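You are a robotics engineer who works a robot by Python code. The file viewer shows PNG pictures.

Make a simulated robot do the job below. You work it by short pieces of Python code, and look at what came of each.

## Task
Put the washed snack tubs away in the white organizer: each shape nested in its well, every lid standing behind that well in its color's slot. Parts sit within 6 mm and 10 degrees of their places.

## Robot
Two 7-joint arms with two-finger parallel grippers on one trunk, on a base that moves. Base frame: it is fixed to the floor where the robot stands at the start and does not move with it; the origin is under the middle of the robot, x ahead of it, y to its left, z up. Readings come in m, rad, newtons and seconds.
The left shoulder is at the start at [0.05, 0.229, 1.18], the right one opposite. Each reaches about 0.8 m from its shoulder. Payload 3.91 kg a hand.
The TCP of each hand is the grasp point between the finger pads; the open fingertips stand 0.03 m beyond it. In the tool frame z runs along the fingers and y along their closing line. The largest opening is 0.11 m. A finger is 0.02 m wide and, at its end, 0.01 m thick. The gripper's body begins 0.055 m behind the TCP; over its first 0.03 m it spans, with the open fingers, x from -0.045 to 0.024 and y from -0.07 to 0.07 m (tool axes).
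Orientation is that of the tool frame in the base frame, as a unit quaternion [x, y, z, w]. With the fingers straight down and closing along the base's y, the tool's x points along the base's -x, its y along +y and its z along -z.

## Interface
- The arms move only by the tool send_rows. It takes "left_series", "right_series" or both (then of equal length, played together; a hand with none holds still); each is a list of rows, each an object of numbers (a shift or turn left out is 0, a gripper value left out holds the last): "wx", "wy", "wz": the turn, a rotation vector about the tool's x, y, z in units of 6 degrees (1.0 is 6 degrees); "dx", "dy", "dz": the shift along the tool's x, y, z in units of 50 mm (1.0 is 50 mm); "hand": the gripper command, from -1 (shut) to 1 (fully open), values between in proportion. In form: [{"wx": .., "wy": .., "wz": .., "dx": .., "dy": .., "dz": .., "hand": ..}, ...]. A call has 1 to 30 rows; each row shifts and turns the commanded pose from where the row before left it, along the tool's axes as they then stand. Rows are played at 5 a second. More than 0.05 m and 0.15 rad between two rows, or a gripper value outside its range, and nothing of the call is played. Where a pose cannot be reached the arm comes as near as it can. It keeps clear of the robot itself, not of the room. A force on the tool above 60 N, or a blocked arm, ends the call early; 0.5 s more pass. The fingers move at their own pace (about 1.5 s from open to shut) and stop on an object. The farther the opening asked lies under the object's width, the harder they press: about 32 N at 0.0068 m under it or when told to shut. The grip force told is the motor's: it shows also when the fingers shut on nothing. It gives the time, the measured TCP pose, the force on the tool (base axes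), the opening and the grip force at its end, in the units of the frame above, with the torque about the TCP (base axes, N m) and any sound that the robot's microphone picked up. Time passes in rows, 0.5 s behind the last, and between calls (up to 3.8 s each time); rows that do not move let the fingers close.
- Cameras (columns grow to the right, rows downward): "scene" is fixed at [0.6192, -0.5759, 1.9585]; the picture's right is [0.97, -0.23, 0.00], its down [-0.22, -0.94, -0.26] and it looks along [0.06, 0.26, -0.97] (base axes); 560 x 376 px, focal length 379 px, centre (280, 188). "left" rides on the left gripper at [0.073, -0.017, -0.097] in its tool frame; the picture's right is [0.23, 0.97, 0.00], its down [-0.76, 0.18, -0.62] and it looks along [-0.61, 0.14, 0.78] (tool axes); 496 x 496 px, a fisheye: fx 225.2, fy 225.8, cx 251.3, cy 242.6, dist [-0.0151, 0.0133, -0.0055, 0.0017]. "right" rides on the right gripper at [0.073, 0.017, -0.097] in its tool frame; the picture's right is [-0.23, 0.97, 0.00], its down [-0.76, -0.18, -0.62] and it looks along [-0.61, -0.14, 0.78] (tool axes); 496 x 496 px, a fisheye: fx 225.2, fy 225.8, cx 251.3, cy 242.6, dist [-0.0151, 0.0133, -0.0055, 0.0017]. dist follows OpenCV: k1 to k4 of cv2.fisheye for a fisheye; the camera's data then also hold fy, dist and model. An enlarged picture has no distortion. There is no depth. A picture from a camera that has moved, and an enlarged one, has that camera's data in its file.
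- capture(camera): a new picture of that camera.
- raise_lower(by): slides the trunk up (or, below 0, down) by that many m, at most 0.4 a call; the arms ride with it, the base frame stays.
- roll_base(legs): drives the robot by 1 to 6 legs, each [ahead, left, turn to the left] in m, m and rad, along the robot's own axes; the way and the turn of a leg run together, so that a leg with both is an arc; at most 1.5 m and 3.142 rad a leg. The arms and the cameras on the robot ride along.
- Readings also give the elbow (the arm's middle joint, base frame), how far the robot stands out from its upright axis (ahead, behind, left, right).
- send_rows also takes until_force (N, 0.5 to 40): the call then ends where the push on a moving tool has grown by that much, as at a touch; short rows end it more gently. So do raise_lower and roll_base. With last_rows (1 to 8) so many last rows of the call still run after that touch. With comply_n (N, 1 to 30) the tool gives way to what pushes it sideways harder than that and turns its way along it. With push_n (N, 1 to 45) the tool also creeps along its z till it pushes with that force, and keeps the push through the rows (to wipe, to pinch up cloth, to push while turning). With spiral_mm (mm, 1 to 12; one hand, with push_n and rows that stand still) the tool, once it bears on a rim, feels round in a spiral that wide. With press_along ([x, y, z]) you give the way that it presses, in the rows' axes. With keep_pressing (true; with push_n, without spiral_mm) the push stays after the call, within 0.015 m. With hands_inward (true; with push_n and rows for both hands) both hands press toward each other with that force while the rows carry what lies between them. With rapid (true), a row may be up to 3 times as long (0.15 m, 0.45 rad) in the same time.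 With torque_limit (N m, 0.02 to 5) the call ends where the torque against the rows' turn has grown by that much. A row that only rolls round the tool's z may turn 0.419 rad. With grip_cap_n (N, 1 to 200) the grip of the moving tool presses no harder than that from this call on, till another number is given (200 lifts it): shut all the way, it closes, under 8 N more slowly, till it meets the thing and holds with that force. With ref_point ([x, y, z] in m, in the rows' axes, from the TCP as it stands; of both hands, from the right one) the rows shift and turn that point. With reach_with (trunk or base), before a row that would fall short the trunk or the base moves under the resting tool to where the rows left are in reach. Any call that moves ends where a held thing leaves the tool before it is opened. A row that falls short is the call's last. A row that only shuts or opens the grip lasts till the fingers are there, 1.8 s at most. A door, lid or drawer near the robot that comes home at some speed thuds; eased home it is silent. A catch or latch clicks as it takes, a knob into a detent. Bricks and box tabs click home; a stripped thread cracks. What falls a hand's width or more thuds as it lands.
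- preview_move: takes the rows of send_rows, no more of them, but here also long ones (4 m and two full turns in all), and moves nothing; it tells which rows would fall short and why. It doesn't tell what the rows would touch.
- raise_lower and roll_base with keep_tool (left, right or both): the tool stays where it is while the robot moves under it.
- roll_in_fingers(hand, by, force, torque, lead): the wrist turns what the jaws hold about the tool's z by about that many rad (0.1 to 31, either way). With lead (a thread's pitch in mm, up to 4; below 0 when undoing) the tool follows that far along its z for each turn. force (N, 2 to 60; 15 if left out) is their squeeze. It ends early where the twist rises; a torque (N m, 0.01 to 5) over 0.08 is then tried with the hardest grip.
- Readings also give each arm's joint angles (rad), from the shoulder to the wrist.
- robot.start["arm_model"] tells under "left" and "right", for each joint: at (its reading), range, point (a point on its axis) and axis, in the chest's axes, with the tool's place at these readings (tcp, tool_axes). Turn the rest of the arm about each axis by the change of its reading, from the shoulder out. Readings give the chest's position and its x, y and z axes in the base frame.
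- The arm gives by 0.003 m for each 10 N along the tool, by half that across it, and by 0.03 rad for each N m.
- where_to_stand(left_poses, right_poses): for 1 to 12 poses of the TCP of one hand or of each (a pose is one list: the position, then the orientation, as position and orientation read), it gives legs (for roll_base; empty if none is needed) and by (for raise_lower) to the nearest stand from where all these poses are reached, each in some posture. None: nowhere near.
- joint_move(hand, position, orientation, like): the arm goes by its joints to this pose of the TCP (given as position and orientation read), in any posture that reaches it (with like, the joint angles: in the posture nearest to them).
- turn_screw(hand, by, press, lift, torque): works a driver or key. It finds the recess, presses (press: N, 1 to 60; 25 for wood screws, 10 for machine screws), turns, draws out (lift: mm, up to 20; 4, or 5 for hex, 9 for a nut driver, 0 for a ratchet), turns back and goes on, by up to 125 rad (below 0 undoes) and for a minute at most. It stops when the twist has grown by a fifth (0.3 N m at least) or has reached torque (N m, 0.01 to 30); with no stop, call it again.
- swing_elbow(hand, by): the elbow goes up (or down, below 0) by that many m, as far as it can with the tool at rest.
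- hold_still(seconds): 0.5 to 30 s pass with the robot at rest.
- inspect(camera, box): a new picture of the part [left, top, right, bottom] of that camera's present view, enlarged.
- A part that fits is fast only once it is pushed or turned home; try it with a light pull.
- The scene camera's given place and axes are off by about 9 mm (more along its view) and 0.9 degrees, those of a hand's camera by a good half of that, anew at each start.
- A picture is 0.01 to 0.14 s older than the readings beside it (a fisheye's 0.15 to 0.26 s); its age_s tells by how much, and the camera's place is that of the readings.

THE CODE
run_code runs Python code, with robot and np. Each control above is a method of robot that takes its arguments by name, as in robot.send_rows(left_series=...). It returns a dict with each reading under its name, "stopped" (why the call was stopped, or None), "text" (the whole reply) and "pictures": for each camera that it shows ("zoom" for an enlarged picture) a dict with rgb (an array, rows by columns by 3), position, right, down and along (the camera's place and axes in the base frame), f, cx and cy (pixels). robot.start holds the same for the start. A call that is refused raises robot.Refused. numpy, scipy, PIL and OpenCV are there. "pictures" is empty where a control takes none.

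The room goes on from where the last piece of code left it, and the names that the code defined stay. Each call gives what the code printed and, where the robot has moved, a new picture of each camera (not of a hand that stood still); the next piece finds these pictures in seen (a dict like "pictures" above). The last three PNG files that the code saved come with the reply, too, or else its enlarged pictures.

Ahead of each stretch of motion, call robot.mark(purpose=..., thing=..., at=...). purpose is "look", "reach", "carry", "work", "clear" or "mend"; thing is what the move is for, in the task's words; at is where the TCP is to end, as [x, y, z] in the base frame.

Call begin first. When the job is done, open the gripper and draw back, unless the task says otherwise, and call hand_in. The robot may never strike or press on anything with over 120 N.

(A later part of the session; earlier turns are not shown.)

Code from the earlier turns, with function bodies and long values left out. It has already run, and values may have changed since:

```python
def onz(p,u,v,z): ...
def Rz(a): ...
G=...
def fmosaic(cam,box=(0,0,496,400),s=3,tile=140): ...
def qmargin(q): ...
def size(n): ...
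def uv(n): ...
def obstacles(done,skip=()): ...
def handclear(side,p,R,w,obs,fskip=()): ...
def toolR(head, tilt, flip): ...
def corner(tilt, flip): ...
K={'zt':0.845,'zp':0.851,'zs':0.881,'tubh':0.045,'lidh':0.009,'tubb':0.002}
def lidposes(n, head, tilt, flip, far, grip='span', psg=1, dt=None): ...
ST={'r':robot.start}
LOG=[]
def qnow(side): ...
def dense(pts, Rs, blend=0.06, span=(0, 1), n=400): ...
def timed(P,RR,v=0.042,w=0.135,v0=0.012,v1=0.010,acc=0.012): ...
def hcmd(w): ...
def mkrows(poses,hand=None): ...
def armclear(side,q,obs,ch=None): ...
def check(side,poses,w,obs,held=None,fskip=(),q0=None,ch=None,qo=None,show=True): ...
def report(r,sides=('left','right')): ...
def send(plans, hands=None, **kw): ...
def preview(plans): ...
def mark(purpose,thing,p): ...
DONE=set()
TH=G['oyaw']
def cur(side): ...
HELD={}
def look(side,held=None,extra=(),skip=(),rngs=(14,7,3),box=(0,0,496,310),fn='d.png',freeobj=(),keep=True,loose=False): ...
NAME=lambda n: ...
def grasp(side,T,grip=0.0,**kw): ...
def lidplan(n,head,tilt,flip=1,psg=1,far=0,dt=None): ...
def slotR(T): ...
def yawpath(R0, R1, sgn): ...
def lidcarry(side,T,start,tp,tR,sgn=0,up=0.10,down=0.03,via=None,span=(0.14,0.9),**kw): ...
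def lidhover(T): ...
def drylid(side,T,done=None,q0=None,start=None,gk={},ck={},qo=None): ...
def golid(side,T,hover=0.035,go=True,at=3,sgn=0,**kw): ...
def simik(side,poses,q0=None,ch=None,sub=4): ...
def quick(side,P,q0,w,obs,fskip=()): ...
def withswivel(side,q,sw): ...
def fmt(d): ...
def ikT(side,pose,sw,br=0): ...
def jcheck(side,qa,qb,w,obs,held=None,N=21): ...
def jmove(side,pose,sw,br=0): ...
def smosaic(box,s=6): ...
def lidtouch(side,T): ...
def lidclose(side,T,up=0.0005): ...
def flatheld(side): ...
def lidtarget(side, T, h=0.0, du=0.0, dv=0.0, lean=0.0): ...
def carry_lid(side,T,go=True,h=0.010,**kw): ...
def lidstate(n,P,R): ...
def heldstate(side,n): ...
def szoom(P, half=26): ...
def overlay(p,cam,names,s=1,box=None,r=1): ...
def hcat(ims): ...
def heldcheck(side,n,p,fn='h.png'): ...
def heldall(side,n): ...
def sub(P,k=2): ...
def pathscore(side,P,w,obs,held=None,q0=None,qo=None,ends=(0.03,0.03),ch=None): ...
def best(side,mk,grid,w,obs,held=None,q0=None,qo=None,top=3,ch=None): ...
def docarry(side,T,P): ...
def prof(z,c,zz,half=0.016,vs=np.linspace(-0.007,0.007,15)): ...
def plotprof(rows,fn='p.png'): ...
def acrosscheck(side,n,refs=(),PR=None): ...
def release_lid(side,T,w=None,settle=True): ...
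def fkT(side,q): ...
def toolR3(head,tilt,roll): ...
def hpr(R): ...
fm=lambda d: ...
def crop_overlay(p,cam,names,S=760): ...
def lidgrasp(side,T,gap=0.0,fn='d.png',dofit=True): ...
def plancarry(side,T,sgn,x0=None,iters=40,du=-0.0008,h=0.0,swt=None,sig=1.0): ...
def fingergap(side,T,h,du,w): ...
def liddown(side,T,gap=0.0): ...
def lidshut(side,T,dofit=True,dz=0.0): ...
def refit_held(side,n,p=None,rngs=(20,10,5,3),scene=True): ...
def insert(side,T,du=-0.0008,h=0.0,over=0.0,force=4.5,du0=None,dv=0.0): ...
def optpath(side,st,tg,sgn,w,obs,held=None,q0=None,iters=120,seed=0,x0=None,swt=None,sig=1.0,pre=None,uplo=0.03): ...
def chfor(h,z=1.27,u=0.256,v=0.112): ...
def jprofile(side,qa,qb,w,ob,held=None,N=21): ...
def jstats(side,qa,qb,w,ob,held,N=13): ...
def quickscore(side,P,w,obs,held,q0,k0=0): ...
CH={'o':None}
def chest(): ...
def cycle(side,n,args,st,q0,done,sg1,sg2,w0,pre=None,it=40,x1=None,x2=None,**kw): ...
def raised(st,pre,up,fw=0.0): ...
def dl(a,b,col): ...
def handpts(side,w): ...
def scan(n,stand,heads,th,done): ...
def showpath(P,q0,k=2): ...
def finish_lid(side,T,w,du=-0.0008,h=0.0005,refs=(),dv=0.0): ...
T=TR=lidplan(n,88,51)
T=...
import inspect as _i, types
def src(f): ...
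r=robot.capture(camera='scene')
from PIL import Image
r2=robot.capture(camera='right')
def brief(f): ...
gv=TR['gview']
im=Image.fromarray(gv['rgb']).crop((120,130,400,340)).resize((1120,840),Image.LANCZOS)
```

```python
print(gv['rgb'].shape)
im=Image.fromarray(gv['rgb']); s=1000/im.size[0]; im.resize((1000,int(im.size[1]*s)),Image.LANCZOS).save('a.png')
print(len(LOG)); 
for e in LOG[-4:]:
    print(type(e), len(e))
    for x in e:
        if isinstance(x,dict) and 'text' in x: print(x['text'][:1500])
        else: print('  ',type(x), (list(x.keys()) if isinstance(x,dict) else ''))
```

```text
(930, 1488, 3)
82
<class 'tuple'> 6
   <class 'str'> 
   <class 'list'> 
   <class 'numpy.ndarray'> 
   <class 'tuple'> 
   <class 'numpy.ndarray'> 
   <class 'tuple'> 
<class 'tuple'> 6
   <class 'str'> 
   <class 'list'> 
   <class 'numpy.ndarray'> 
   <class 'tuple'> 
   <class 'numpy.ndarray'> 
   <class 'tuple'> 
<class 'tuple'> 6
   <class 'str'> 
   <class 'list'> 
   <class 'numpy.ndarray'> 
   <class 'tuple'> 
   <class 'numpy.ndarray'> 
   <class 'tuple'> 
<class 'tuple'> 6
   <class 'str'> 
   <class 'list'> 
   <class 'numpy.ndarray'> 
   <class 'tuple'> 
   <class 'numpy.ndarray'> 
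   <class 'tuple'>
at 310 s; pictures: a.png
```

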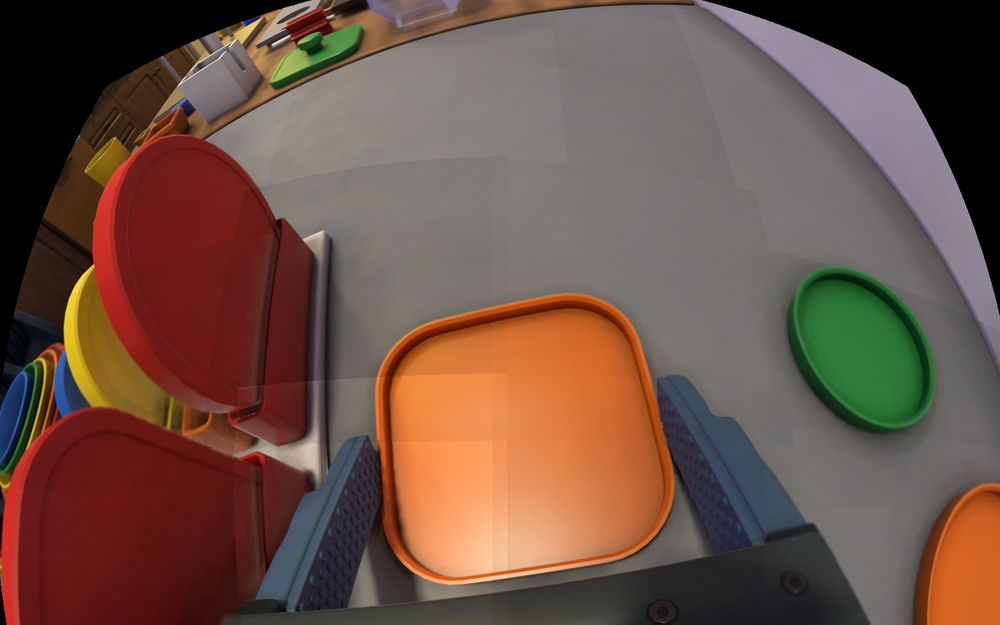

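```python
side='right'; n='lid_s_orange'
ob=obstacles(DONE)
print([(o[0] if isinstance(o,(tuple,list)) else o) for o in (ob if not isinstance(ob,dict) else ob.keys())])
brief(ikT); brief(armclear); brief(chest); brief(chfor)
print(chest())
for th in (50,53):
    T=lidplan(n,104,th,dt=0.0)
    print('th',th,'pk',T['pk'][0].round(4),np.round(hpr(T['pk'][1]),1),'hand',handclear(side,*T['pk'],T['w'],ob,fskip=('table',)))
    for dz in (0,-0.04,-0.07,-0.10,-0.13):
        CH['o']=chfor(7.7,z=1.27+dz)
        for sw in (0,20,40,60):
            try:
                q=ikT(side,T['pk'],sw)
                if q is None: print(dz,sw,None); continue
                print(dz,sw,np.round(q,2),'m',np.round(np.min(qmargin(q)),2),armclear(side,q,ob))
            except Exception as e: print(dz,sw,'err',e)
CH['o']=None
```

```text
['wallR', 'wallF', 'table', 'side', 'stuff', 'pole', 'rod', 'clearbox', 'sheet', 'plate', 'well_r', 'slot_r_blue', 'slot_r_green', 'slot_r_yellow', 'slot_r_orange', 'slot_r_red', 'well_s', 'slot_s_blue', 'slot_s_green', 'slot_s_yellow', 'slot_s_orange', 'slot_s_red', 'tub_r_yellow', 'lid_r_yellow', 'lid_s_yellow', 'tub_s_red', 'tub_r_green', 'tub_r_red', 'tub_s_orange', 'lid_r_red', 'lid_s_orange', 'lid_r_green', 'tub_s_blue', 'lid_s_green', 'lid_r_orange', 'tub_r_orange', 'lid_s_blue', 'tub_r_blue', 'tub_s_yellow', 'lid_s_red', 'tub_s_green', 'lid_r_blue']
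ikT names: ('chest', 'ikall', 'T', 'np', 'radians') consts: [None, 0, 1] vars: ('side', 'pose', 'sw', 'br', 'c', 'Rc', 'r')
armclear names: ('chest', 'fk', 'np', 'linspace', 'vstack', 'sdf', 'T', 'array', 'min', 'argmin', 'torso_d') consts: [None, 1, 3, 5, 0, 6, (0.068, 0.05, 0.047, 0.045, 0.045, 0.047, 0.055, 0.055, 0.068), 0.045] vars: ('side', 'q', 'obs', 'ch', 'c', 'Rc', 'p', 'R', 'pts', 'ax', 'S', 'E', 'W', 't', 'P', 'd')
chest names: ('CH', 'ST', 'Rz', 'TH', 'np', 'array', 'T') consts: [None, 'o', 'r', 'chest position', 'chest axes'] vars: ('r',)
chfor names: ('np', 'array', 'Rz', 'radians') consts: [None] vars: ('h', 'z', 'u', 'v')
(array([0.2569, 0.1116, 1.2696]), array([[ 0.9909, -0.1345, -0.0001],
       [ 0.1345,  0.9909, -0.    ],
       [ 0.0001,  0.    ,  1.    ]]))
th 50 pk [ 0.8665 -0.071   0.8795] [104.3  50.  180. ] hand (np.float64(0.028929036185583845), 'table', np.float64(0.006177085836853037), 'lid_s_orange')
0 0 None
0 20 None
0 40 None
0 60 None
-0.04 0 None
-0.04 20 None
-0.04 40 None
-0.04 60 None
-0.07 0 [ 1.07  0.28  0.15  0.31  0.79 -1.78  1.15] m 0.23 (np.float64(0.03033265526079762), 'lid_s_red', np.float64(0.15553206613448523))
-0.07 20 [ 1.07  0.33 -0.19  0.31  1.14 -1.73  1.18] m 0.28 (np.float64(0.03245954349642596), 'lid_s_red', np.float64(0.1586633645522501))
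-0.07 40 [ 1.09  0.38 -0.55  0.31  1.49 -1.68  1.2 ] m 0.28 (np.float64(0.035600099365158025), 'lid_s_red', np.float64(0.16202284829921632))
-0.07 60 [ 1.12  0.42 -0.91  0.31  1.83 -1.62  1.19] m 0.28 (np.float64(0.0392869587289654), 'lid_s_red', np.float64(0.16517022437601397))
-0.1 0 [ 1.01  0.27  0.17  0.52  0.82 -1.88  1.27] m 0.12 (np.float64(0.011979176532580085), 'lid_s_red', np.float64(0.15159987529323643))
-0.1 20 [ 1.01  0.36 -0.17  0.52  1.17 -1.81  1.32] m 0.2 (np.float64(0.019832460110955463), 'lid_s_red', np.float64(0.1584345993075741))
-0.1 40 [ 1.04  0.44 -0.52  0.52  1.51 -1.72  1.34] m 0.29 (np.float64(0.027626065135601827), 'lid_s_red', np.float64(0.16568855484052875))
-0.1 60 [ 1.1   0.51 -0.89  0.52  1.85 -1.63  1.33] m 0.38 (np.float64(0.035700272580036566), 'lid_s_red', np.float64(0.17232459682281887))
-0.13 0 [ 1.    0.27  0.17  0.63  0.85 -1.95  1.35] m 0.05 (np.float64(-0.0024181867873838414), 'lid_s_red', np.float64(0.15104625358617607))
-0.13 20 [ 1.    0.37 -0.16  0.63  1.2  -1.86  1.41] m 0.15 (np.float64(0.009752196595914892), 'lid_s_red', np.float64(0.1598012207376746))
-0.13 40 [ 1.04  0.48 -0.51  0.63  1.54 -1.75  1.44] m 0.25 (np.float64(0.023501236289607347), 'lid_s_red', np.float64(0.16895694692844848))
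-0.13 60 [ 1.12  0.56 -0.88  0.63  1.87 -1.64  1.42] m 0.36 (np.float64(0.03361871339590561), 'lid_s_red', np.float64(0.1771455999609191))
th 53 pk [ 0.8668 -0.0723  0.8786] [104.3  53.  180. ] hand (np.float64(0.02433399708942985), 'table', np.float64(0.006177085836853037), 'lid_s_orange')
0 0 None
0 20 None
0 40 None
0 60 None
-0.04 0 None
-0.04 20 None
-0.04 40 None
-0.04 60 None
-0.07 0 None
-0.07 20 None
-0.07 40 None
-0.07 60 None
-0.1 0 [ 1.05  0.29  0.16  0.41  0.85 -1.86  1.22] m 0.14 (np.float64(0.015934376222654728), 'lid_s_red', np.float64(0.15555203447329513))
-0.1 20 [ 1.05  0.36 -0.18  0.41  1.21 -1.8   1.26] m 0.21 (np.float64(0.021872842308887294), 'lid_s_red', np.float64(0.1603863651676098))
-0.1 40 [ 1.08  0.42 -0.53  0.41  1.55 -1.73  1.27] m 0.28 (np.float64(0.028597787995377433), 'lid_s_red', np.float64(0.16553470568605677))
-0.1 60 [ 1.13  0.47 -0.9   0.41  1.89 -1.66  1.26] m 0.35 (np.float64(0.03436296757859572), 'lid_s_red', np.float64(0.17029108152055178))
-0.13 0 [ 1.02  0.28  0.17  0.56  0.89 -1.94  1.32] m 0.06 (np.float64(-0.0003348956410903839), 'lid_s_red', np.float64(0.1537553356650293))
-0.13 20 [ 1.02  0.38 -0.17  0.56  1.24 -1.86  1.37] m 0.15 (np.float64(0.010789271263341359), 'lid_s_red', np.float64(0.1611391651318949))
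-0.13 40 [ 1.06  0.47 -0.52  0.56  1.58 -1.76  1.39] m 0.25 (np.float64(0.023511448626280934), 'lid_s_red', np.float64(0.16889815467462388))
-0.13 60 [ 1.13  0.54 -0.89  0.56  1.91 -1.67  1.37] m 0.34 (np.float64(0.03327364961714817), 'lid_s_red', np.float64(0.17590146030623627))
at 310 s; pictures: none, as the robot has not moved
```

```python
DZ=0.09
T=lidplan(n,104,51,dt=0.0)
ob=obstacles(DONE)
pl_,Rl_=cur('left')
print('left now',handclear('left',pl_,Rl_,0.1,ob), 'lower',handclear('left',pl_-[0,0,DZ],Rl_,0.1,ob), armclear('left',qnow('left'),ob,ch=chfor(7.7,z=1.27-DZ)))
print([o for o in ob if o[0] in('side','stuff','table','pole','rod')] if not isinstance(ob,dict) else {k:ob[k] for k in ('side','stuff','table')})
hov=(T['pk'][0]+[0,0,0.035+DZ],T['pk'][1])
st=cur(side); print(st[0],hov[0])
P=timed(*dense([st[0],hov[0]],[st[1],hov[1]],span=(0,1)))
print(len(P)); 
print(check(side,P,0.11,ob)); showpath(P,qnow(side),k=1)
print('place hand',handclear(side,*T['pl'],0.0976,obstacles(DONE,skip=(n,))))
```

```text
left now (np.float64(0.10617144764577183), 'rod', np.float64(0.044986971639493105), 'rod') lower (np.float64(0.037632083180360903), 'rod', np.float64(0.013667427306075508), 'stuff') (np.float64(0.11642106558129951), 'rod', np.float64(0.2122771878210868))
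[('table', 0.788, -0.037, 0, 0.31, 0.39, 0, 0.81, np.float64(0.8514662943317995)), ('side', 0.75, 0.87, 0, 0.35, 0.5, 0, 0.8, 0.85), ('stuff', 0.68, 0.69, 0, 0.26, 0.305, 0, 0.8, 0.94), ('pole', 0.598, 0.511, 0, 0.015, 0.015, 0.015, 0.8, 0.95), ('rod', 0.501, 0.577, 0, 0.012, 0.012, 0.012, 0.8, 1.03)]
[ 0.8348 -0.0757  1.0297] [ 0.8666 -0.0714  1.0042]
7
right 6 rows | body 0.060 lid_s_red@1 | fing 0.024 lid_s_red@0 | arm 0.077 tub_s_blue@0 | torso 0.136 @0 | other 0.342 @0 | jm 0.110 q6@5 | err 0.000
   swivel [13, 12, 12] 12 q_end [ 0.99  0.34 -0.04  0.61  1.08 -1.89  1.38]
(array([ 0.9936,  0.3365, -0.0377,  0.6121,  1.083 , -1.8904,  1.3774]), [((np.float64(0.059908178087947184), 'lid_s_red', np.float64(0.023661726013430535), 'lid_s_red'), (np.float64(0.0770872577923154), 'tub_s_blue', np.float64(0.13572941109968362)), np.float64(0.3420115643540019), (9, ''), np.float64(0.21813000000000016), np.int64(6), 0, np.float64(13.296619475544555)), ((np.float64(0.05976218206859345), 'lid_s_red', np.float64(0.024737670036320884), 'lid_s_red'), (np.float64(0.07984785648373827), 'tub_s_blue', np.float64(0.13724665297987554)), np.float64(0.3420115643540019), (9, ''), np.float64(0.20707883376938896), np.int64(6), np.float64(1.7772223205952998e-07), np.float64(13.229971465448719)), ((np.float64(0.06157477349198222), 'lid_s_red', np.float64(0.026597737579871796), 'lid_s_red'), (np.float64(0.08726473801422369), 'tub_s_blue', np.float64(0.1406141831948297)), np.float64(0.3420115643540019), (9, ''), np.float64(0.1814823766031246), np.int64(6), np.float64(5.385210035776561e-07), np.float64(13.150096291933803)), ((np.float64(0.06585250257214899), 'lid_s_red', np.float64(0.029282857199067293), 'lid_s_red'), (np.float64(0.10064398098829758), 'tub_s_blue', np.float64(0.1454742921633717)), np.float64(0.3420115643540019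), (9, ''), np.float64(0.14464737022607754), np.int64(6), np.float64(1.6183191622488423e-06), np.float64(12.99020435641467)), ((np.float64(0.07086320704219443), 'lid_s_red', np.float64(0.032208204406200286), 'lid_s_red'), (np.float64(0.10831620668481286), 'lid_s_red', np.float64(0.1503898656870959)), np.float64(0.3420115643540019), (9, ''), np.float64(0.11721383619152359), np.int64(6), np.float64(3.374632630450722e-06), np.float64(12.798397820663029)), ((np.float64(0.07451943183320564), 'lid_s_red', np.float64(0.03528212528132213), 'lid_s_red'), (np.float64(0.11189505594629305), 'lid_s_red', np.float64(0.15413273204549938)), np.float64(0.3420115643540019), (9, ''), np.float64(0.11029438530446933), np.int64(6), np.float64(4.590363707467425e-06), np.float64(12.660421859999659)), ((np.float64(0.07643112575552673), 'lid_s_red', np.float64(0.037799004534617806), 'lid_s_red'), (np.float64(0.11582743423171314), 'lid_s_red', np.float64(0.15646275233692514)), np.float64(0.3420115643540019), (9, ''), np.float64(0.11675061328225556), np.int64(6), np.float64(4.278620534801481e-06), np.float64(12.584325659240017))])
   [ 0.835 -0.076  1.03 ] [ 82.  50. 148.] sw 13 [ 0.62  0.36  0.11  1.33  1.14 -1.79  1.39]
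   [ 0.839 -0.075  1.026] [ 84.  50. 151.] sw 13 [ 0.65  0.36  0.1   1.28  1.14 -1.8   1.39]
   [ 0.844 -0.074  1.022] [ 88.  49. 156.] sw 13 [ 0.7   0.36  0.08  1.19  1.14 -1.83  1.41]
   [ 0.851 -0.074  1.017] [ 94.  49. 165.] sw 13 [ 0.78  0.36  0.04  1.04  1.13 -1.86  1.42]
   [ 0.858 -0.073  1.011] [ 99.  50. 172.] sw 13 [ 0.86  0.35  0.01  0.87  1.11 -1.89  1.42]
   [ 0.863 -0.072  1.007] [103.  51. 178.] sw 13 [ 0.94  0.34 -0.02  0.72  1.1  -1.9   1.4 ]
   [ 0.867 -0.071  1.004] [104.  51. 180.] sw 13 [ 0.99  0.34 -0.04  0.61  1.08 -1.89  1.38]
place hand (np.float64(0.015200355009278209), 'tub_s_blue', np.float64(0.00598317386491571), 'lid_s_yellow')
at 310 s; pictures: none, as the robot has not moved
```

```python
r2=robot.capture(camera='left')
pL=r2['pictures']['left']
Image.fromarray(pL['rgb']).resize((992,992),Image.LANCZOS).save('b.png')
print(cur('left')[0])
```

```text
[0.5248 0.4649 1.0746]
at 310 s; pictures: b.png
```

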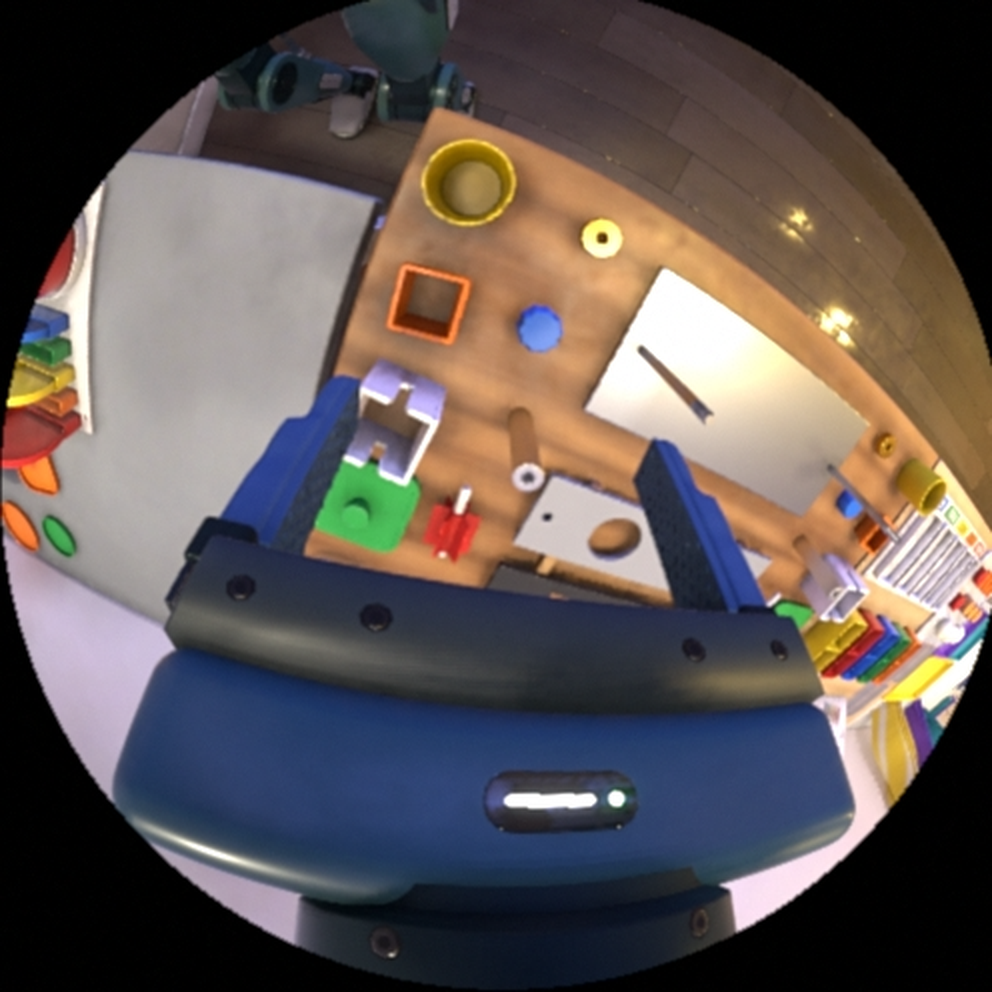

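```python
DZ=0.085
print('rod base',onz(pL,320,174,0.86), 'in table frame', Rz(TH).T@np.r_[onz(pL,320,174,0.86)][:3])
T=lidplan(n,104,51,dt=0.0); TR=T
hov=(T['pk'][0]+[0,0,0.035+DZ],T['pk'][1])
st=cur(side)
P=timed(*dense([st[0],hov[0]],[st[1],hov[1]],span=(0,1)))
print(preview({side:P}))
```

```text
rod base [0.6851 0.333  0.86  ] in table frame [0.5022 0.5727 0.86  ]
  preview: every row is in reach
every row is in reach
at 310 s; pictures: scene
```

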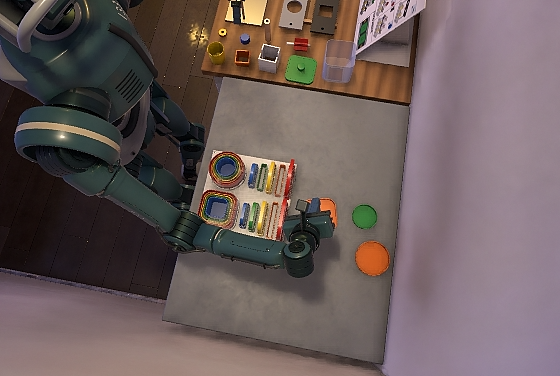

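```python
mark('mend',NAME(n),T['pk'][0])
r=send({side:P},{side:{0:0.11}})
assert not r['stopped']
r=robot.raise_lower(by=-DZ); report(r)
print(r['text'])
```

```text
t 311.3 stopped: None chest [0.257  0.1115 1.27  ] ["right joints allow a turn about the tool's z of: [1.571, -4.363]", 'stops so far: 1']
  right p [ 0.8672 -0.0716  0.9982] F [0.4, 0.1, -0.7] open 0.1101 grip 0.0 q [ 1.011  0.349 -0.093  0.564  1.121 -1.862  1.353] sw 16 elbow [ 0.6044 -0.1778  1.13  ]
   off right [ 0.6414 -0.233  -1.0305] mm [-0.23  0.07  0.13] deg
t 312.9 stopped: None chest [0.2555 0.1121 1.1849] ['stops so far: 1']
  left p [0.5244 0.4649 0.9909] F [-0.5, 0.1, 0.0] open 0.0997 grip 0.1 q [ 1.983  1.384 -2.037  2.274 -1.484  1.531 -2.218] sw 95 elbow [0.3068 0.6531 1.2034]
  right p [ 0.8673 -0.0719  0.9148] F [0.0, -0.1, 1.0] open 0.1101 grip 0.1 q [ 1.007  0.353 -0.106  0.574  1.136 -1.859  1.36 ] sw 16 elbow [ 0.604  -0.1759  1.0494]
time_s: 312.9
left_position: [0.6637, 0.225, 0.9909]
left_orientation: [0.104, 0.994, 0.006, -0.043]
left_wrist_force: [-0.5, 0.1, 0.0]
left_moment: [0.02, -0.03, 0.0]
left_opening: 0.0997
left_gripper_force: 0.1
left_joint angles: [1.983, 1.384, -2.037, 2.274, -1.484, 1.531, -2.218]
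left_elbow: [0.5362, 0.4829, 1.2034]
right_position: [0.7715, -0.4028, 0.9148]
right_orientation: [0.684, 0.59, 0.324, -0.28]
right_wrist_force: [0.0, -0.1, 1.0]
right_moment: [0.0, -0.02, 0.01]
right_opening: 0.1101
right_gripper_force: 0.1
right_joint angles: [1.007, 0.353, -0.106, 0.574, 1.136, -1.859, 1.36]
right_elbow: [0.4884, -0.3965, 1.0494]
trunk travel left (down, up): [-0.405, 0.098]
robot x, y, heading: [0.2845, 0.0017, -0.263]
stands out: [0.657, 0.295, 0.596, 0.461]
chest position: [0.279, 0.0042, 1.1849]
chest axes: [[0.9655, -0.2605, 0.0002], [0.2605, 0.9655, 0.0], [-0.0002, 0.0001, 1.0]]
stops so far: 1
at 313 s; pictures: scene, right, left
```

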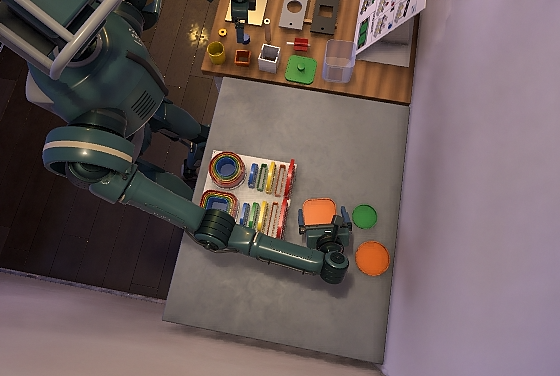

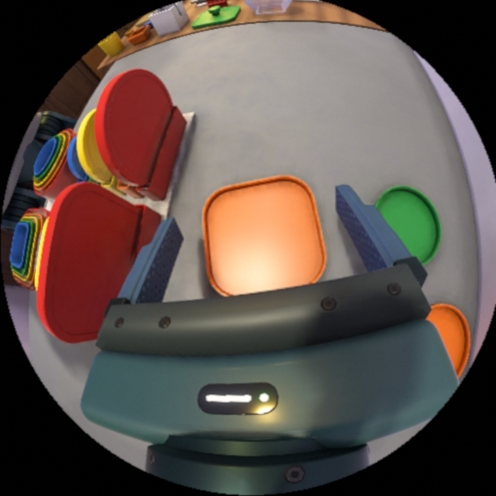

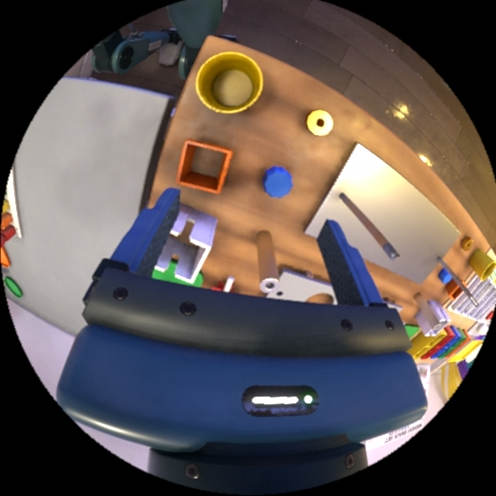

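```python
old=(uv(n).copy(),G[n+'.yaw'])
p=look(side,freeobj=[n])
print(old,uv(n),np.degrees(G[n+'.yaw']))
print(cur(side)[0], hpr(cur(side)[1]))
```

```text
v58(r) n186 0.17px; 
  tool [ 0.8676 -0.0711  0.914 ] vs reading [ 0.2815  0.8116 -0.8092] mm [ 0.08  0.01 -0.06] deg
(array([ 0.8625, -0.0554]), np.float64(-0.14864654347846964)) [ 0.8622 -0.0555] -8.706967924213904
[ 0.8676 -0.0711  0.914 ] [ 104.3787   50.8118 -179.9586]
at 313 s; pictures: d.png
```

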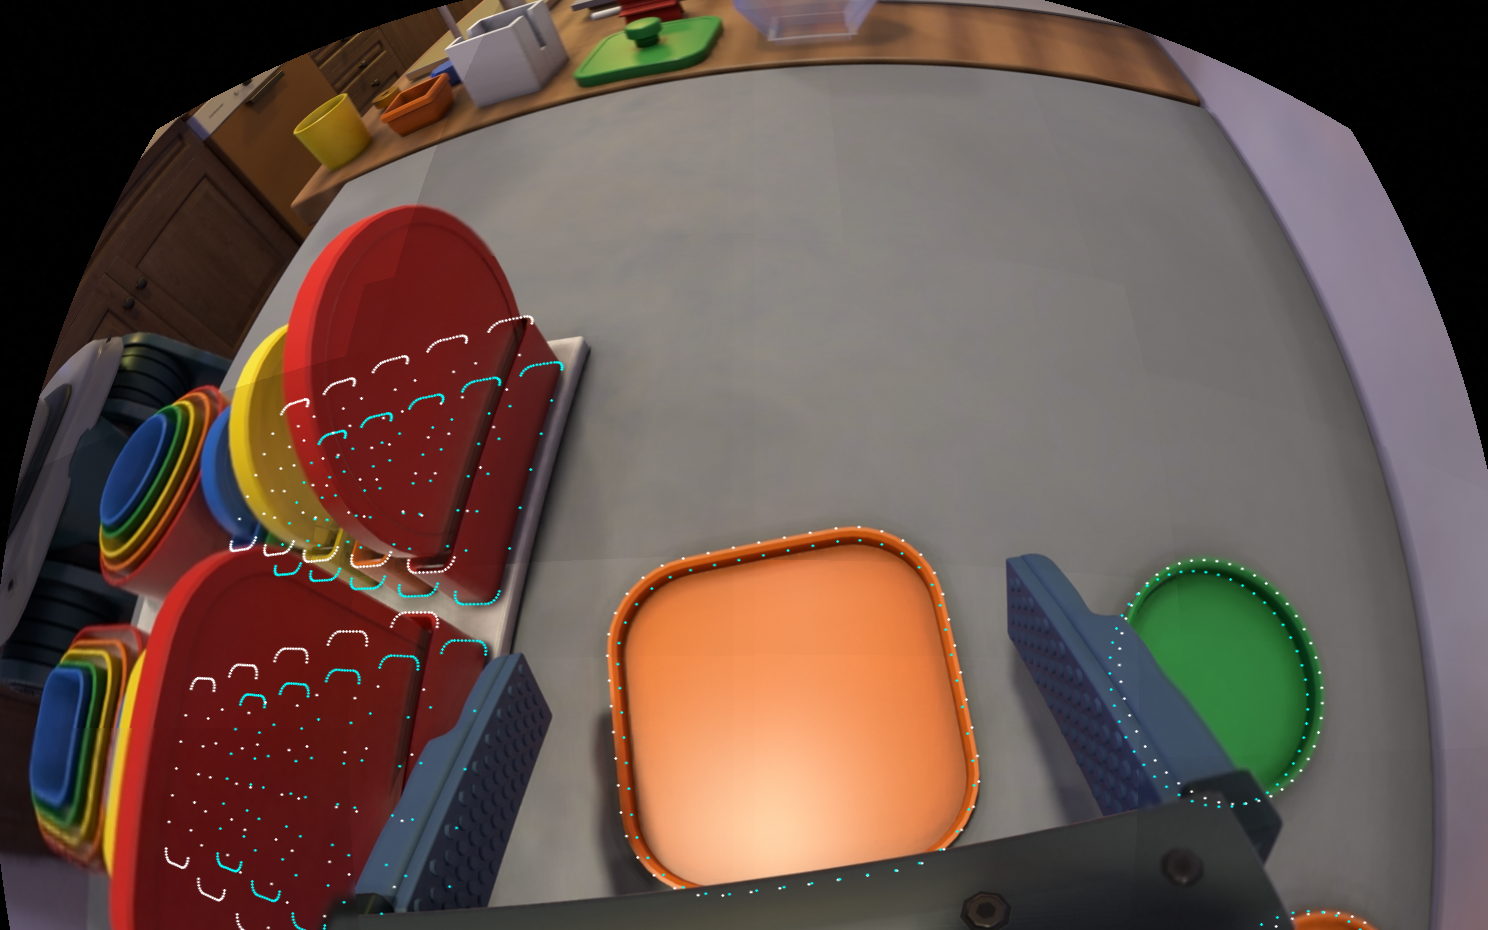

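```python
send0=send
CAP={'n':15}
def send(plans,hands=None,**kw):
    if CAP['n']: kw.setdefault('grip_cap_n',CAP['n'])
    return send0(plans,hands,**kw)
mark0=mark
T2_=lidplan(n,104,51,dt=0.0)
print(T2_['pk'][0],hpr(T2_['pk'][1]))
Pd=timed(*dense([cur(side)[0],T2_['pk'][0]-[0,0,0.001]],[cur(side)[1],T2_['pk'][1]],span=(0,0.5)),v=0.01)
o=check(side,Pd,0.11,obstacles(DONE),fskip=('table',))
print(preview({side:Pd}))
```

```text
[ 0.8663 -0.0715  0.8792] [104.1222  51.     180.    ]
right 4 rows | body 0.026 table@4 | fing 0.006 lid_s_orange@3 | arm 0.025 lid_s_red@4 | torso 0.158 @3 | other 0.342 @0 | jm 0.148 q6@0 | err 0.000
   swivel [16, 16] 16 q_end [ 1.04  0.34 -0.13  0.4   1.11 -1.78  1.24]
  preview: every row is in reach
every row is in reach
at 313 s; pictures: scene
```

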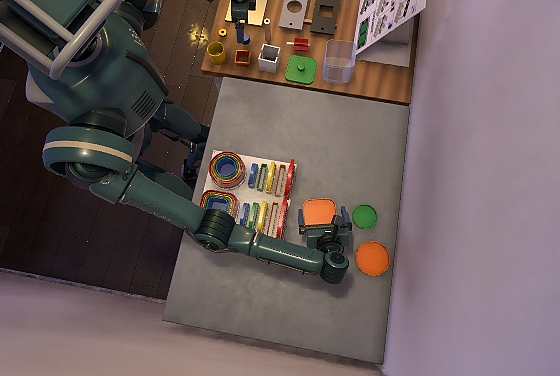

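```python
lidgrasp(side,T,gap=0.0003)
print(ST['r']['right_gripper_force'],ST['r']['right_opening'],T['H0'])
```

```text
t 315.7 stopped: None chest [0.2557 0.1121 1.1849] ["right joints allow a turn about the tool's z of: [1.745, -4.189]", 'stops so far: 1']
  right p [ 0.8668 -0.0732  0.8783] F [0.2, -0.1, 0.0] open 0.0972 grip 12.1 q [ 1.016  0.339 -0.119  0.435  1.114 -1.784  1.253] sw 17 elbow [ 0.6084 -0.1736  1.0498]
   off right [ 0.549  -1.6982 -0.2305] mm [-0.11  0.06 -0.15] deg
   opening 0.0972 lid 0.09764582832629382
   mean F [-0.4133 -0.1523 -0.23  ]
v59(r) n144 0.19px; 
  tool [ 0.8662 -0.0721  0.879 ] vs reading [-0.6175  1.0593  0.7573] mm [-0.17 -0.03 -0.1 ] deg
v59(r) n58 0.13px; 
   lid change [-0.5  0.4  0.1 -1. ] [0.0738 0.1555 0.1979 4.3398]
   corner rel lid [ 0.1 -1.   0.6] in hand [-0.0102 -0.0002  0.0308]
15.2 0.0971 (array([-0.0102, -0.0002,  0.0308]), array([[ 0.0034,  0.6329,  0.7742],
       [ 1.    , -0.0034, -0.0016],
       [ 0.0016,  0.7742, -0.6329]]))
at 316 s; pictures: scene, right, h.png
```

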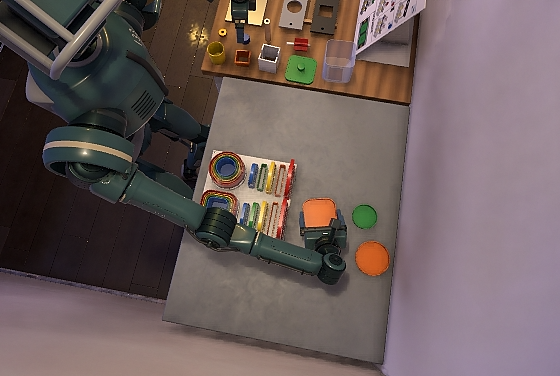

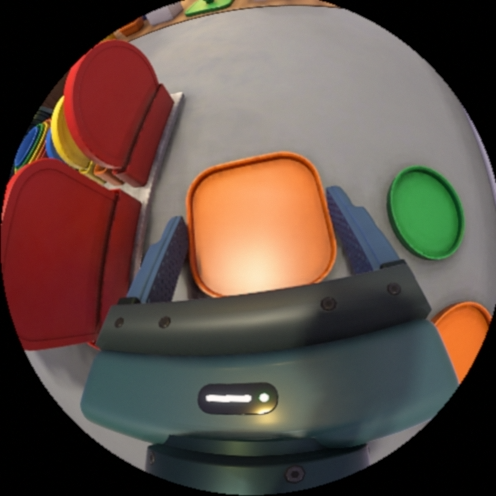

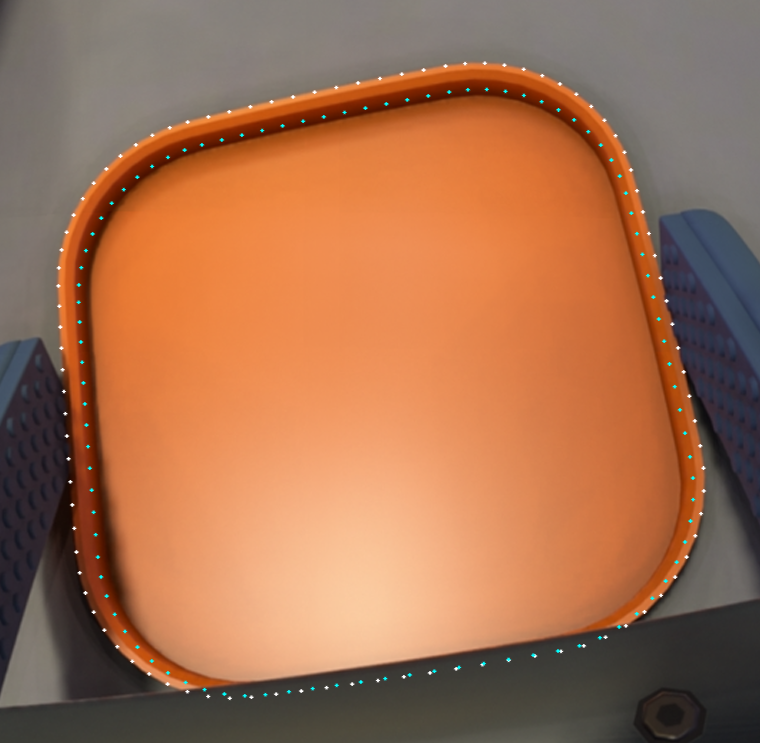

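```python
mark('carry',NAME(n),T['pl'][0])
H_a=(HELD[side][1].copy(),HELD[side][2].copy()) if len(HELD[side])==3 else HELD[side]
print(H_a)
r=robot.raise_lower(by=0.02); report(r,sides=('right',))
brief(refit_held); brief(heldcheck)
```

```text
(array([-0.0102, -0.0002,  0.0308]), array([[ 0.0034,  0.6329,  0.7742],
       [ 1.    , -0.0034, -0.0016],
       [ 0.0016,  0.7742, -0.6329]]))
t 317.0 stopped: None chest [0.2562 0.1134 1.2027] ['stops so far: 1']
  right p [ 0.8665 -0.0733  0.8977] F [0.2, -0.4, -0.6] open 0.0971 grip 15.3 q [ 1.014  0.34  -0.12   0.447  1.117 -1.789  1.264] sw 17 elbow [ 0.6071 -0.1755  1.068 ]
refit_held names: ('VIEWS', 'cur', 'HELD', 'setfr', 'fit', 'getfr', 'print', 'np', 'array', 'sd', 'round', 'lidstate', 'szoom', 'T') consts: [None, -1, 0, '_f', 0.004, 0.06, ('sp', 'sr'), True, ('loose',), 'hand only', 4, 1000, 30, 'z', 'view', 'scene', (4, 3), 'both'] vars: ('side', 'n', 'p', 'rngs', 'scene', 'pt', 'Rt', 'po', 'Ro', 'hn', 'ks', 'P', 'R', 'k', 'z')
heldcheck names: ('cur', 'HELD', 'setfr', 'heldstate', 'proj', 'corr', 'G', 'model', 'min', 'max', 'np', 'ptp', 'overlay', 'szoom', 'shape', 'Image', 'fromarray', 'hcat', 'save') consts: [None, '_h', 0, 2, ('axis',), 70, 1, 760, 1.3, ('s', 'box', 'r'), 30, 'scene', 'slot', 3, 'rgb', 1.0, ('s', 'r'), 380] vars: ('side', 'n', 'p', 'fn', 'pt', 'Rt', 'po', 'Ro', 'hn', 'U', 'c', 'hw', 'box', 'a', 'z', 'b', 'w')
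at 317 s; pictures: scene, right, left
```

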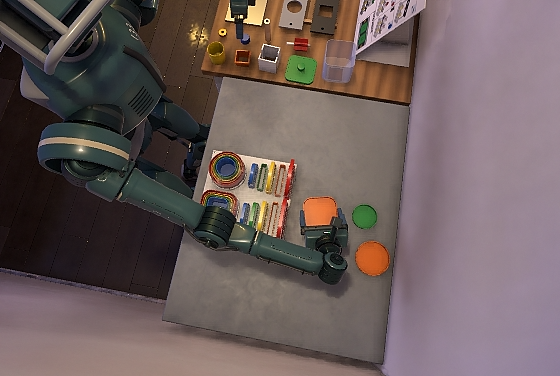

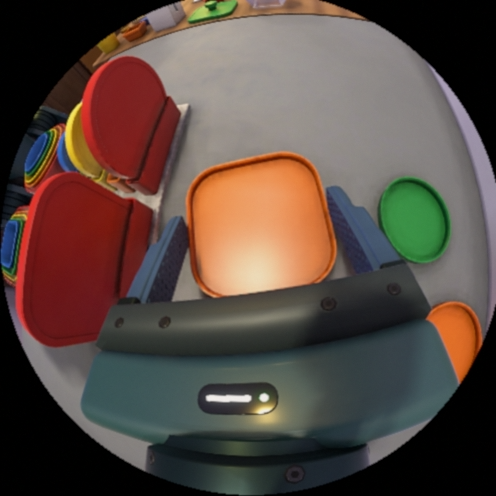

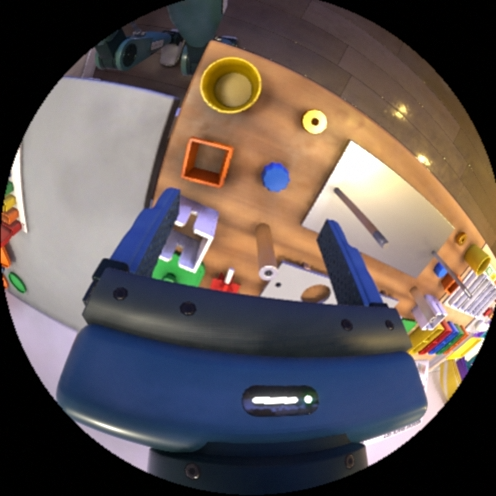

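```python
def inhand(side,n,T,fn='h.png'):
    p=fmosaic(side,box=(0,0,496,310))
    a=T['gview']['rgb'].astype(float); b=p['rgb'].astype(float)
    import cv2
    # lid mask by colour
    def m(x):
        hsv=cv2.cvtColor(x.astype(np.uint8),cv2.COLOR_RGB2HSV).astype(float)
        return hsv[...,1]
    A,B=m(a),m(b)
    d=np.clip(128+(B-A),0,255).astype(np.uint8)
    Image.fromarray(d[380:930,480:1120]).resize((1280,1100)).save(fn)
    return p
p=inhand(side,n,T)
```

```text
at 317 s; pictures: h.png
```

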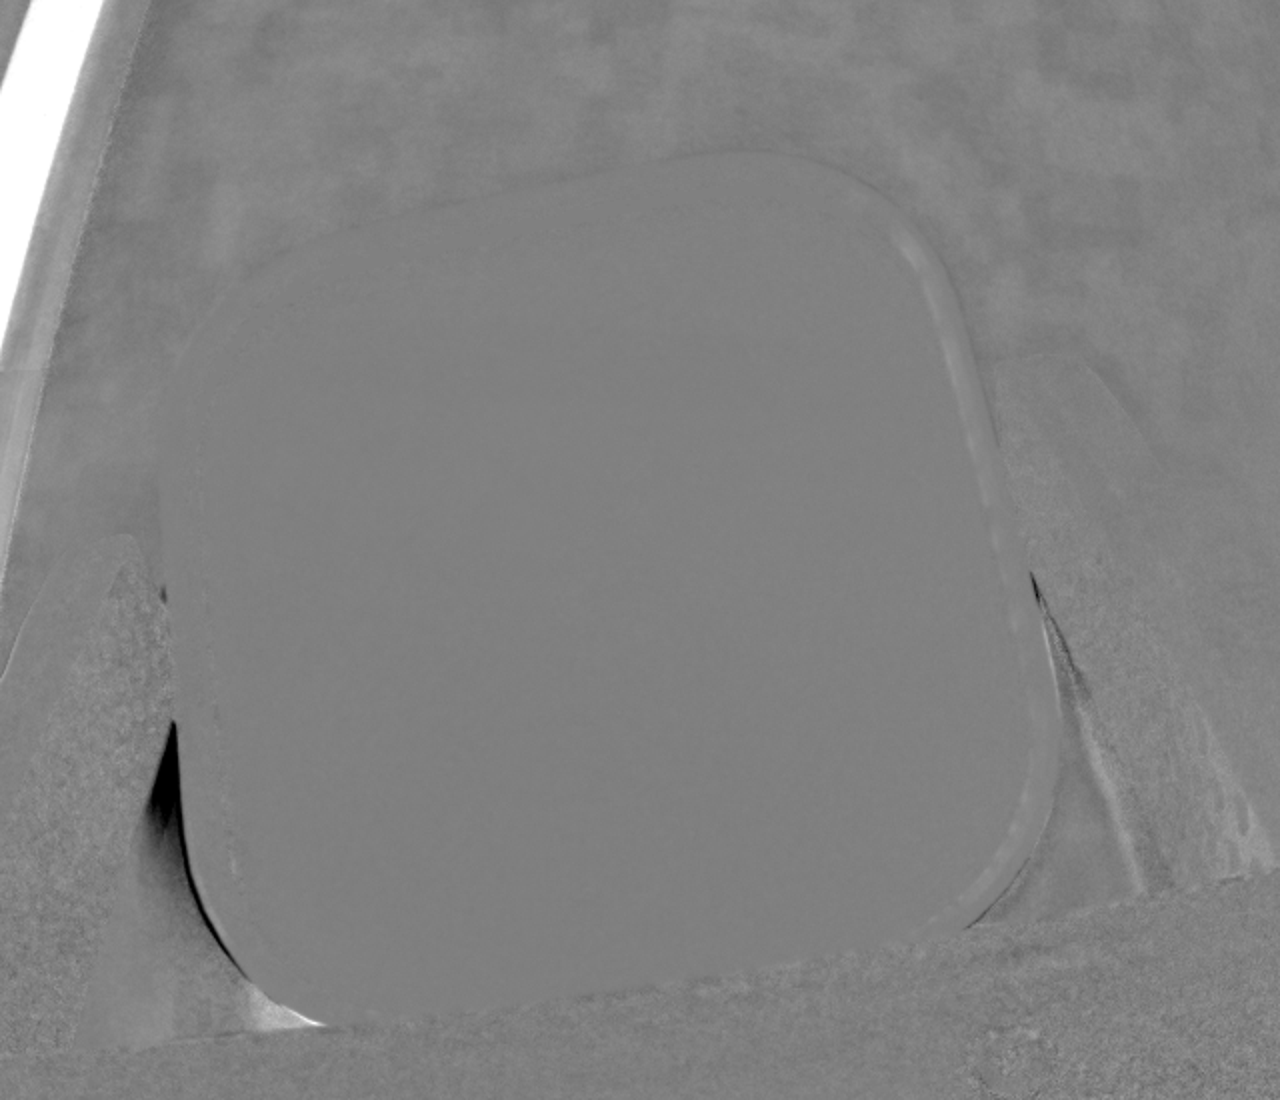

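```python
r=robot.raise_lower(by=0.066); report(r,sides=('right',))
import time
t0=time.time()
o=plancarry(side,T,-1,x0=[0.08,0.12,0.1,0.84,0,-0.04,0.03,0.36,-0.12,0.04,-0.04,-0.34,0.27],iters=60,h=0.001,swt=(45,8))
print(time.time()-t0, np.round(o[0],3))
showpath(o[2],qnow(side))
```

```text
t 318.4 stopped: None chest [0.2558 0.1113 1.2683] ['stops so far: 1']
  right p [ 0.8646 -0.0724  0.9635] F [0.5, 0.2, -1.0] open 0.0971 grip 15.6 q [ 1.011  0.339 -0.112  0.452  1.11  -1.791  1.265] sw 16 elbow [ 0.6082 -0.1729  1.1283]
  32.8 [ 0.08  0.11  0.04  0.86 -0.03 -0.04  0.02  0.44 -0.33 -0.03 -0.03 -0.34  0.32] N 22 cl 0.020 body 0.053 arm 0.076 wall 0.076 tor 0.141 tuck 0.558 oth 0.415 jm 0.162 j4 0.150 err 0.000 sw 47.529 pen 3.766 [-0.02  0.72 -0.32  2.27  0.22 -1.4   0.79]
right 23 rows | body 0.017 tub_s_blue@23 | fing 0.006 lid_s_yellow@22 | arm 0.077 wallR@18 | torso 0.140 @23 | other 0.342 @0 | jm 0.150 q4@18 | err 0.000
   held 44 44 44 47 50 51 50 48 45 39 35 31 31 32 33 35 33 26 20 15 15 15 10 -6
   swivel [16, 16, 17, 19, 28, 37, 45, 47] 47 q_end [-0.07  0.7  -0.35  2.19  0.15 -1.29  0.8 ]
11.746333599090576 [ 0.084  0.115  0.04   0.857 -0.026 -0.044  0.017  0.443 -0.332 -0.027 -0.025 -0.344  0.324]
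   [ 0.865 -0.072  0.964] [ 104.   51. -180.] sw 16 [ 1.01  0.34 -0.11  0.45  1.11 -1.79  1.26]
   [ 0.865 -0.072  0.987] [103.  50. 177.] sw 16 [ 0.96  0.35 -0.09  0.62  1.13 -1.84  1.34]
   [ 0.862 -0.074  1.021] [ 95.  49. 162.] sw 16 [ 0.85  0.38 -0.04  0.94  1.17 -1.84  1.34]
   [ 0.845 -0.083  1.049] [ 85.  50. 142.] sw 17 [ 0.71  0.42  0.04  1.25  1.22 -1.8   1.26]
   [ 0.821 -0.097  1.061] [ 75.  53. 122.] sw 18 [ 0.54  0.45  0.13  1.49  1.27 -1.73  1.11]
   [ 0.797 -0.109  1.068] [ 70.  46. 106.] sw 23 [ 0.47  0.52  0.12  1.67  1.22 -1.74  1.  ]
   [ 0.771 -0.118  1.074] [61. 39. 87.] sw 29 [ 0.4   0.6   0.1   1.86  1.15 -1.74  0.91]
   [ 0.743 -0.12   1.078] [47. 35. 63.] sw 34 [ 0.31  0.67  0.08  2.07  1.06 -1.73  0.83]
   [ 0.716 -0.108  1.072] [30. 34. 36.] sw 40 [ 0.21  0.72  0.01  2.27  0.88 -1.68  0.78]
   [ 0.705 -0.101  1.036] [ 8. 37. 10.] sw 46 [ 0.12  0.74 -0.17  2.36  0.52 -1.61  0.77]
   [ 0.704 -0.101  0.986] [ 0. 39.  0.] sw 47 [ 0.02  0.73 -0.3   2.31  0.27 -1.48  0.78]
   [ 0.704 -0.101  0.962] [ 0. 39.  0.] sw 48 [-0.02  0.72 -0.32  2.27  0.22 -1.4   0.79]
at 318 s; pictures: scene, right, left
```

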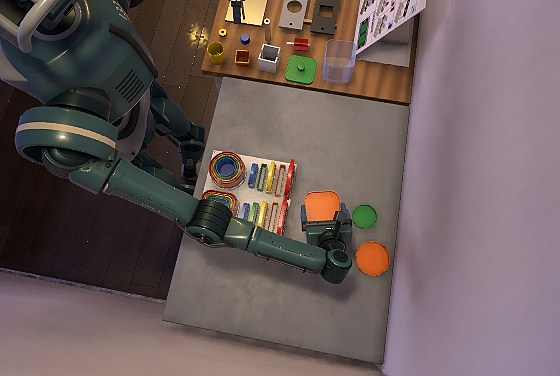

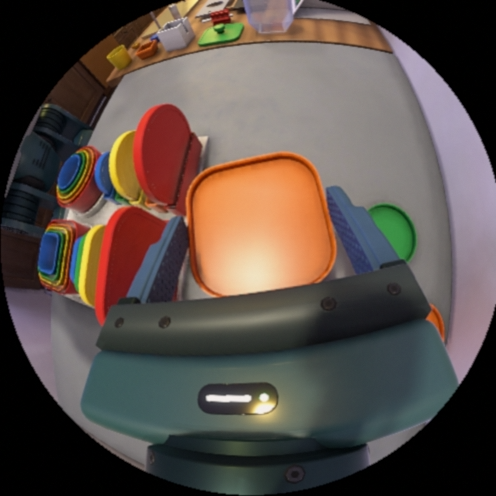

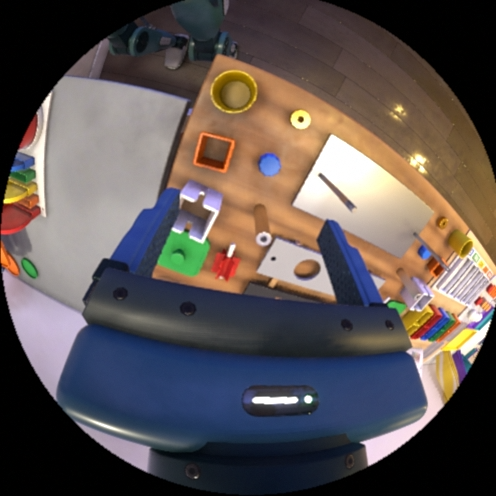

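```python
o_a=o
o=plancarry(side,T,-1,x0=o_a[0],iters=80,h=0.001,swt=(38,4))
print(np.round(o[0],3))
showpath(o[2],qnow(side))
```

```text
32.4 [ 0.06  0.11  0.04  0.84 -0.01 -0.02  0.02  0.3  -0.34 -0.01  0.13 -0.31  0.19] N 21 cl 0.019 body 0.053 arm 0.071 wall 0.071 tor 0.143 tuck 0.575 oth 0.415 jm 0.156 j4 0.144 err 0.000 sw 49.609 pen 4.396 [-0.01  0.75 -0.34  2.27  0.23 -1.39  0.82]
right 22 rows | body 0.017 tub_s_blue@22 | fing 0.006 lid_s_yellow@21 | arm 0.071 wallR@18 | torso 0.143 @8 | other 0.342 @0 | jm 0.144 q4@17 | err 0.000
   held 44 44 44 43 40 36 32 29 26 23 20 20 23 26 28 29 25 19 16 15 15 10 -6
   swivel [16, 17, 19, 24, 32, 41, 48, 49] 49 q_end [-0.05  0.73 -0.38  2.19  0.16 -1.28  0.83]
[ 0.059  0.115  0.04   0.837 -0.011 -0.023  0.017  0.299 -0.335 -0.008  0.132 -0.315  0.187]
   [ 0.865 -0.072  0.964] [ 104.   51. -180.] sw 16 [ 1.01  0.34 -0.11  0.45  1.11 -1.79  1.26]
   [ 0.864 -0.073  0.986] [103.  50. 177.] sw 16 [ 0.96  0.35 -0.09  0.63  1.13 -1.84  1.34]
   [ 0.854 -0.077  1.016] [ 96.  46. 162.] sw 18 [ 0.82  0.39 -0.05  1.    1.16 -1.85  1.36]
   [ 0.832 -0.086  1.038] [ 84.  44. 140.] sw 20 [ 0.67  0.44  0.    1.33  1.18 -1.81  1.28]
   [ 0.809 -0.095  1.05 ] [ 73.  45. 119.] sw 22 [ 0.51  0.49  0.08  1.59  1.19 -1.73  1.14]
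   [ 0.785 -0.102  1.06 ] [63. 40. 98.] sw 27 [ 0.43  0.55  0.06  1.79  1.13 -1.71  1.04]
   [ 0.761 -0.106  1.068] [50. 37. 75.] sw 32 [ 0.34  0.62  0.05  1.99  1.04 -1.68  0.95]
   [ 0.733 -0.105  1.073] [35. 37. 50.] sw 38 [ 0.24  0.68  0.03  2.2   0.92 -1.63  0.87]
   [ 0.709 -0.102  1.056] [16. 36. 23.] sw 44 [ 0.16  0.75 -0.1   2.35  0.67 -1.63  0.85]
   [ 0.704 -0.101  1.012] [ 0. 39.  0.] sw 49 [ 0.09  0.77 -0.3   2.35  0.34 -1.55  0.81]
   [ 0.704 -0.101  0.97 ] [ 0. 39.  0.] sw 50 [ 0.01  0.76 -0.34  2.28  0.25 -1.42  0.82]
at 318 s; pictures: none, as the robot has not moved
```

```python
P=o_a[2]
print(preview({side:P}))
mark('carry',NAME(n),lidtarget(side,T)[0])
r=send({side:P[:9]})
```

```text
preview: every row is in reach
every row is in reach
t 320.5 stopped: None chest [0.2557 0.1113 1.2684] ["right joints allow a turn about the tool's z of: [1.92, -4.014]", 'stops so far: 1']
  right p [ 0.8195 -0.0984  1.0605] F [0.0, -0.3, -0.2] open 0.0971 grip 15.7 q [ 0.539  0.45   0.147  1.492  1.267 -1.733  1.101] sw 17 elbow [ 0.5118 -0.2231  1.0412]
   off right [-1.377  -1.7866 -0.5834] mm [ 0.21  0.03 -0.  ] deg
at 320 s; pictures: scene, right
```

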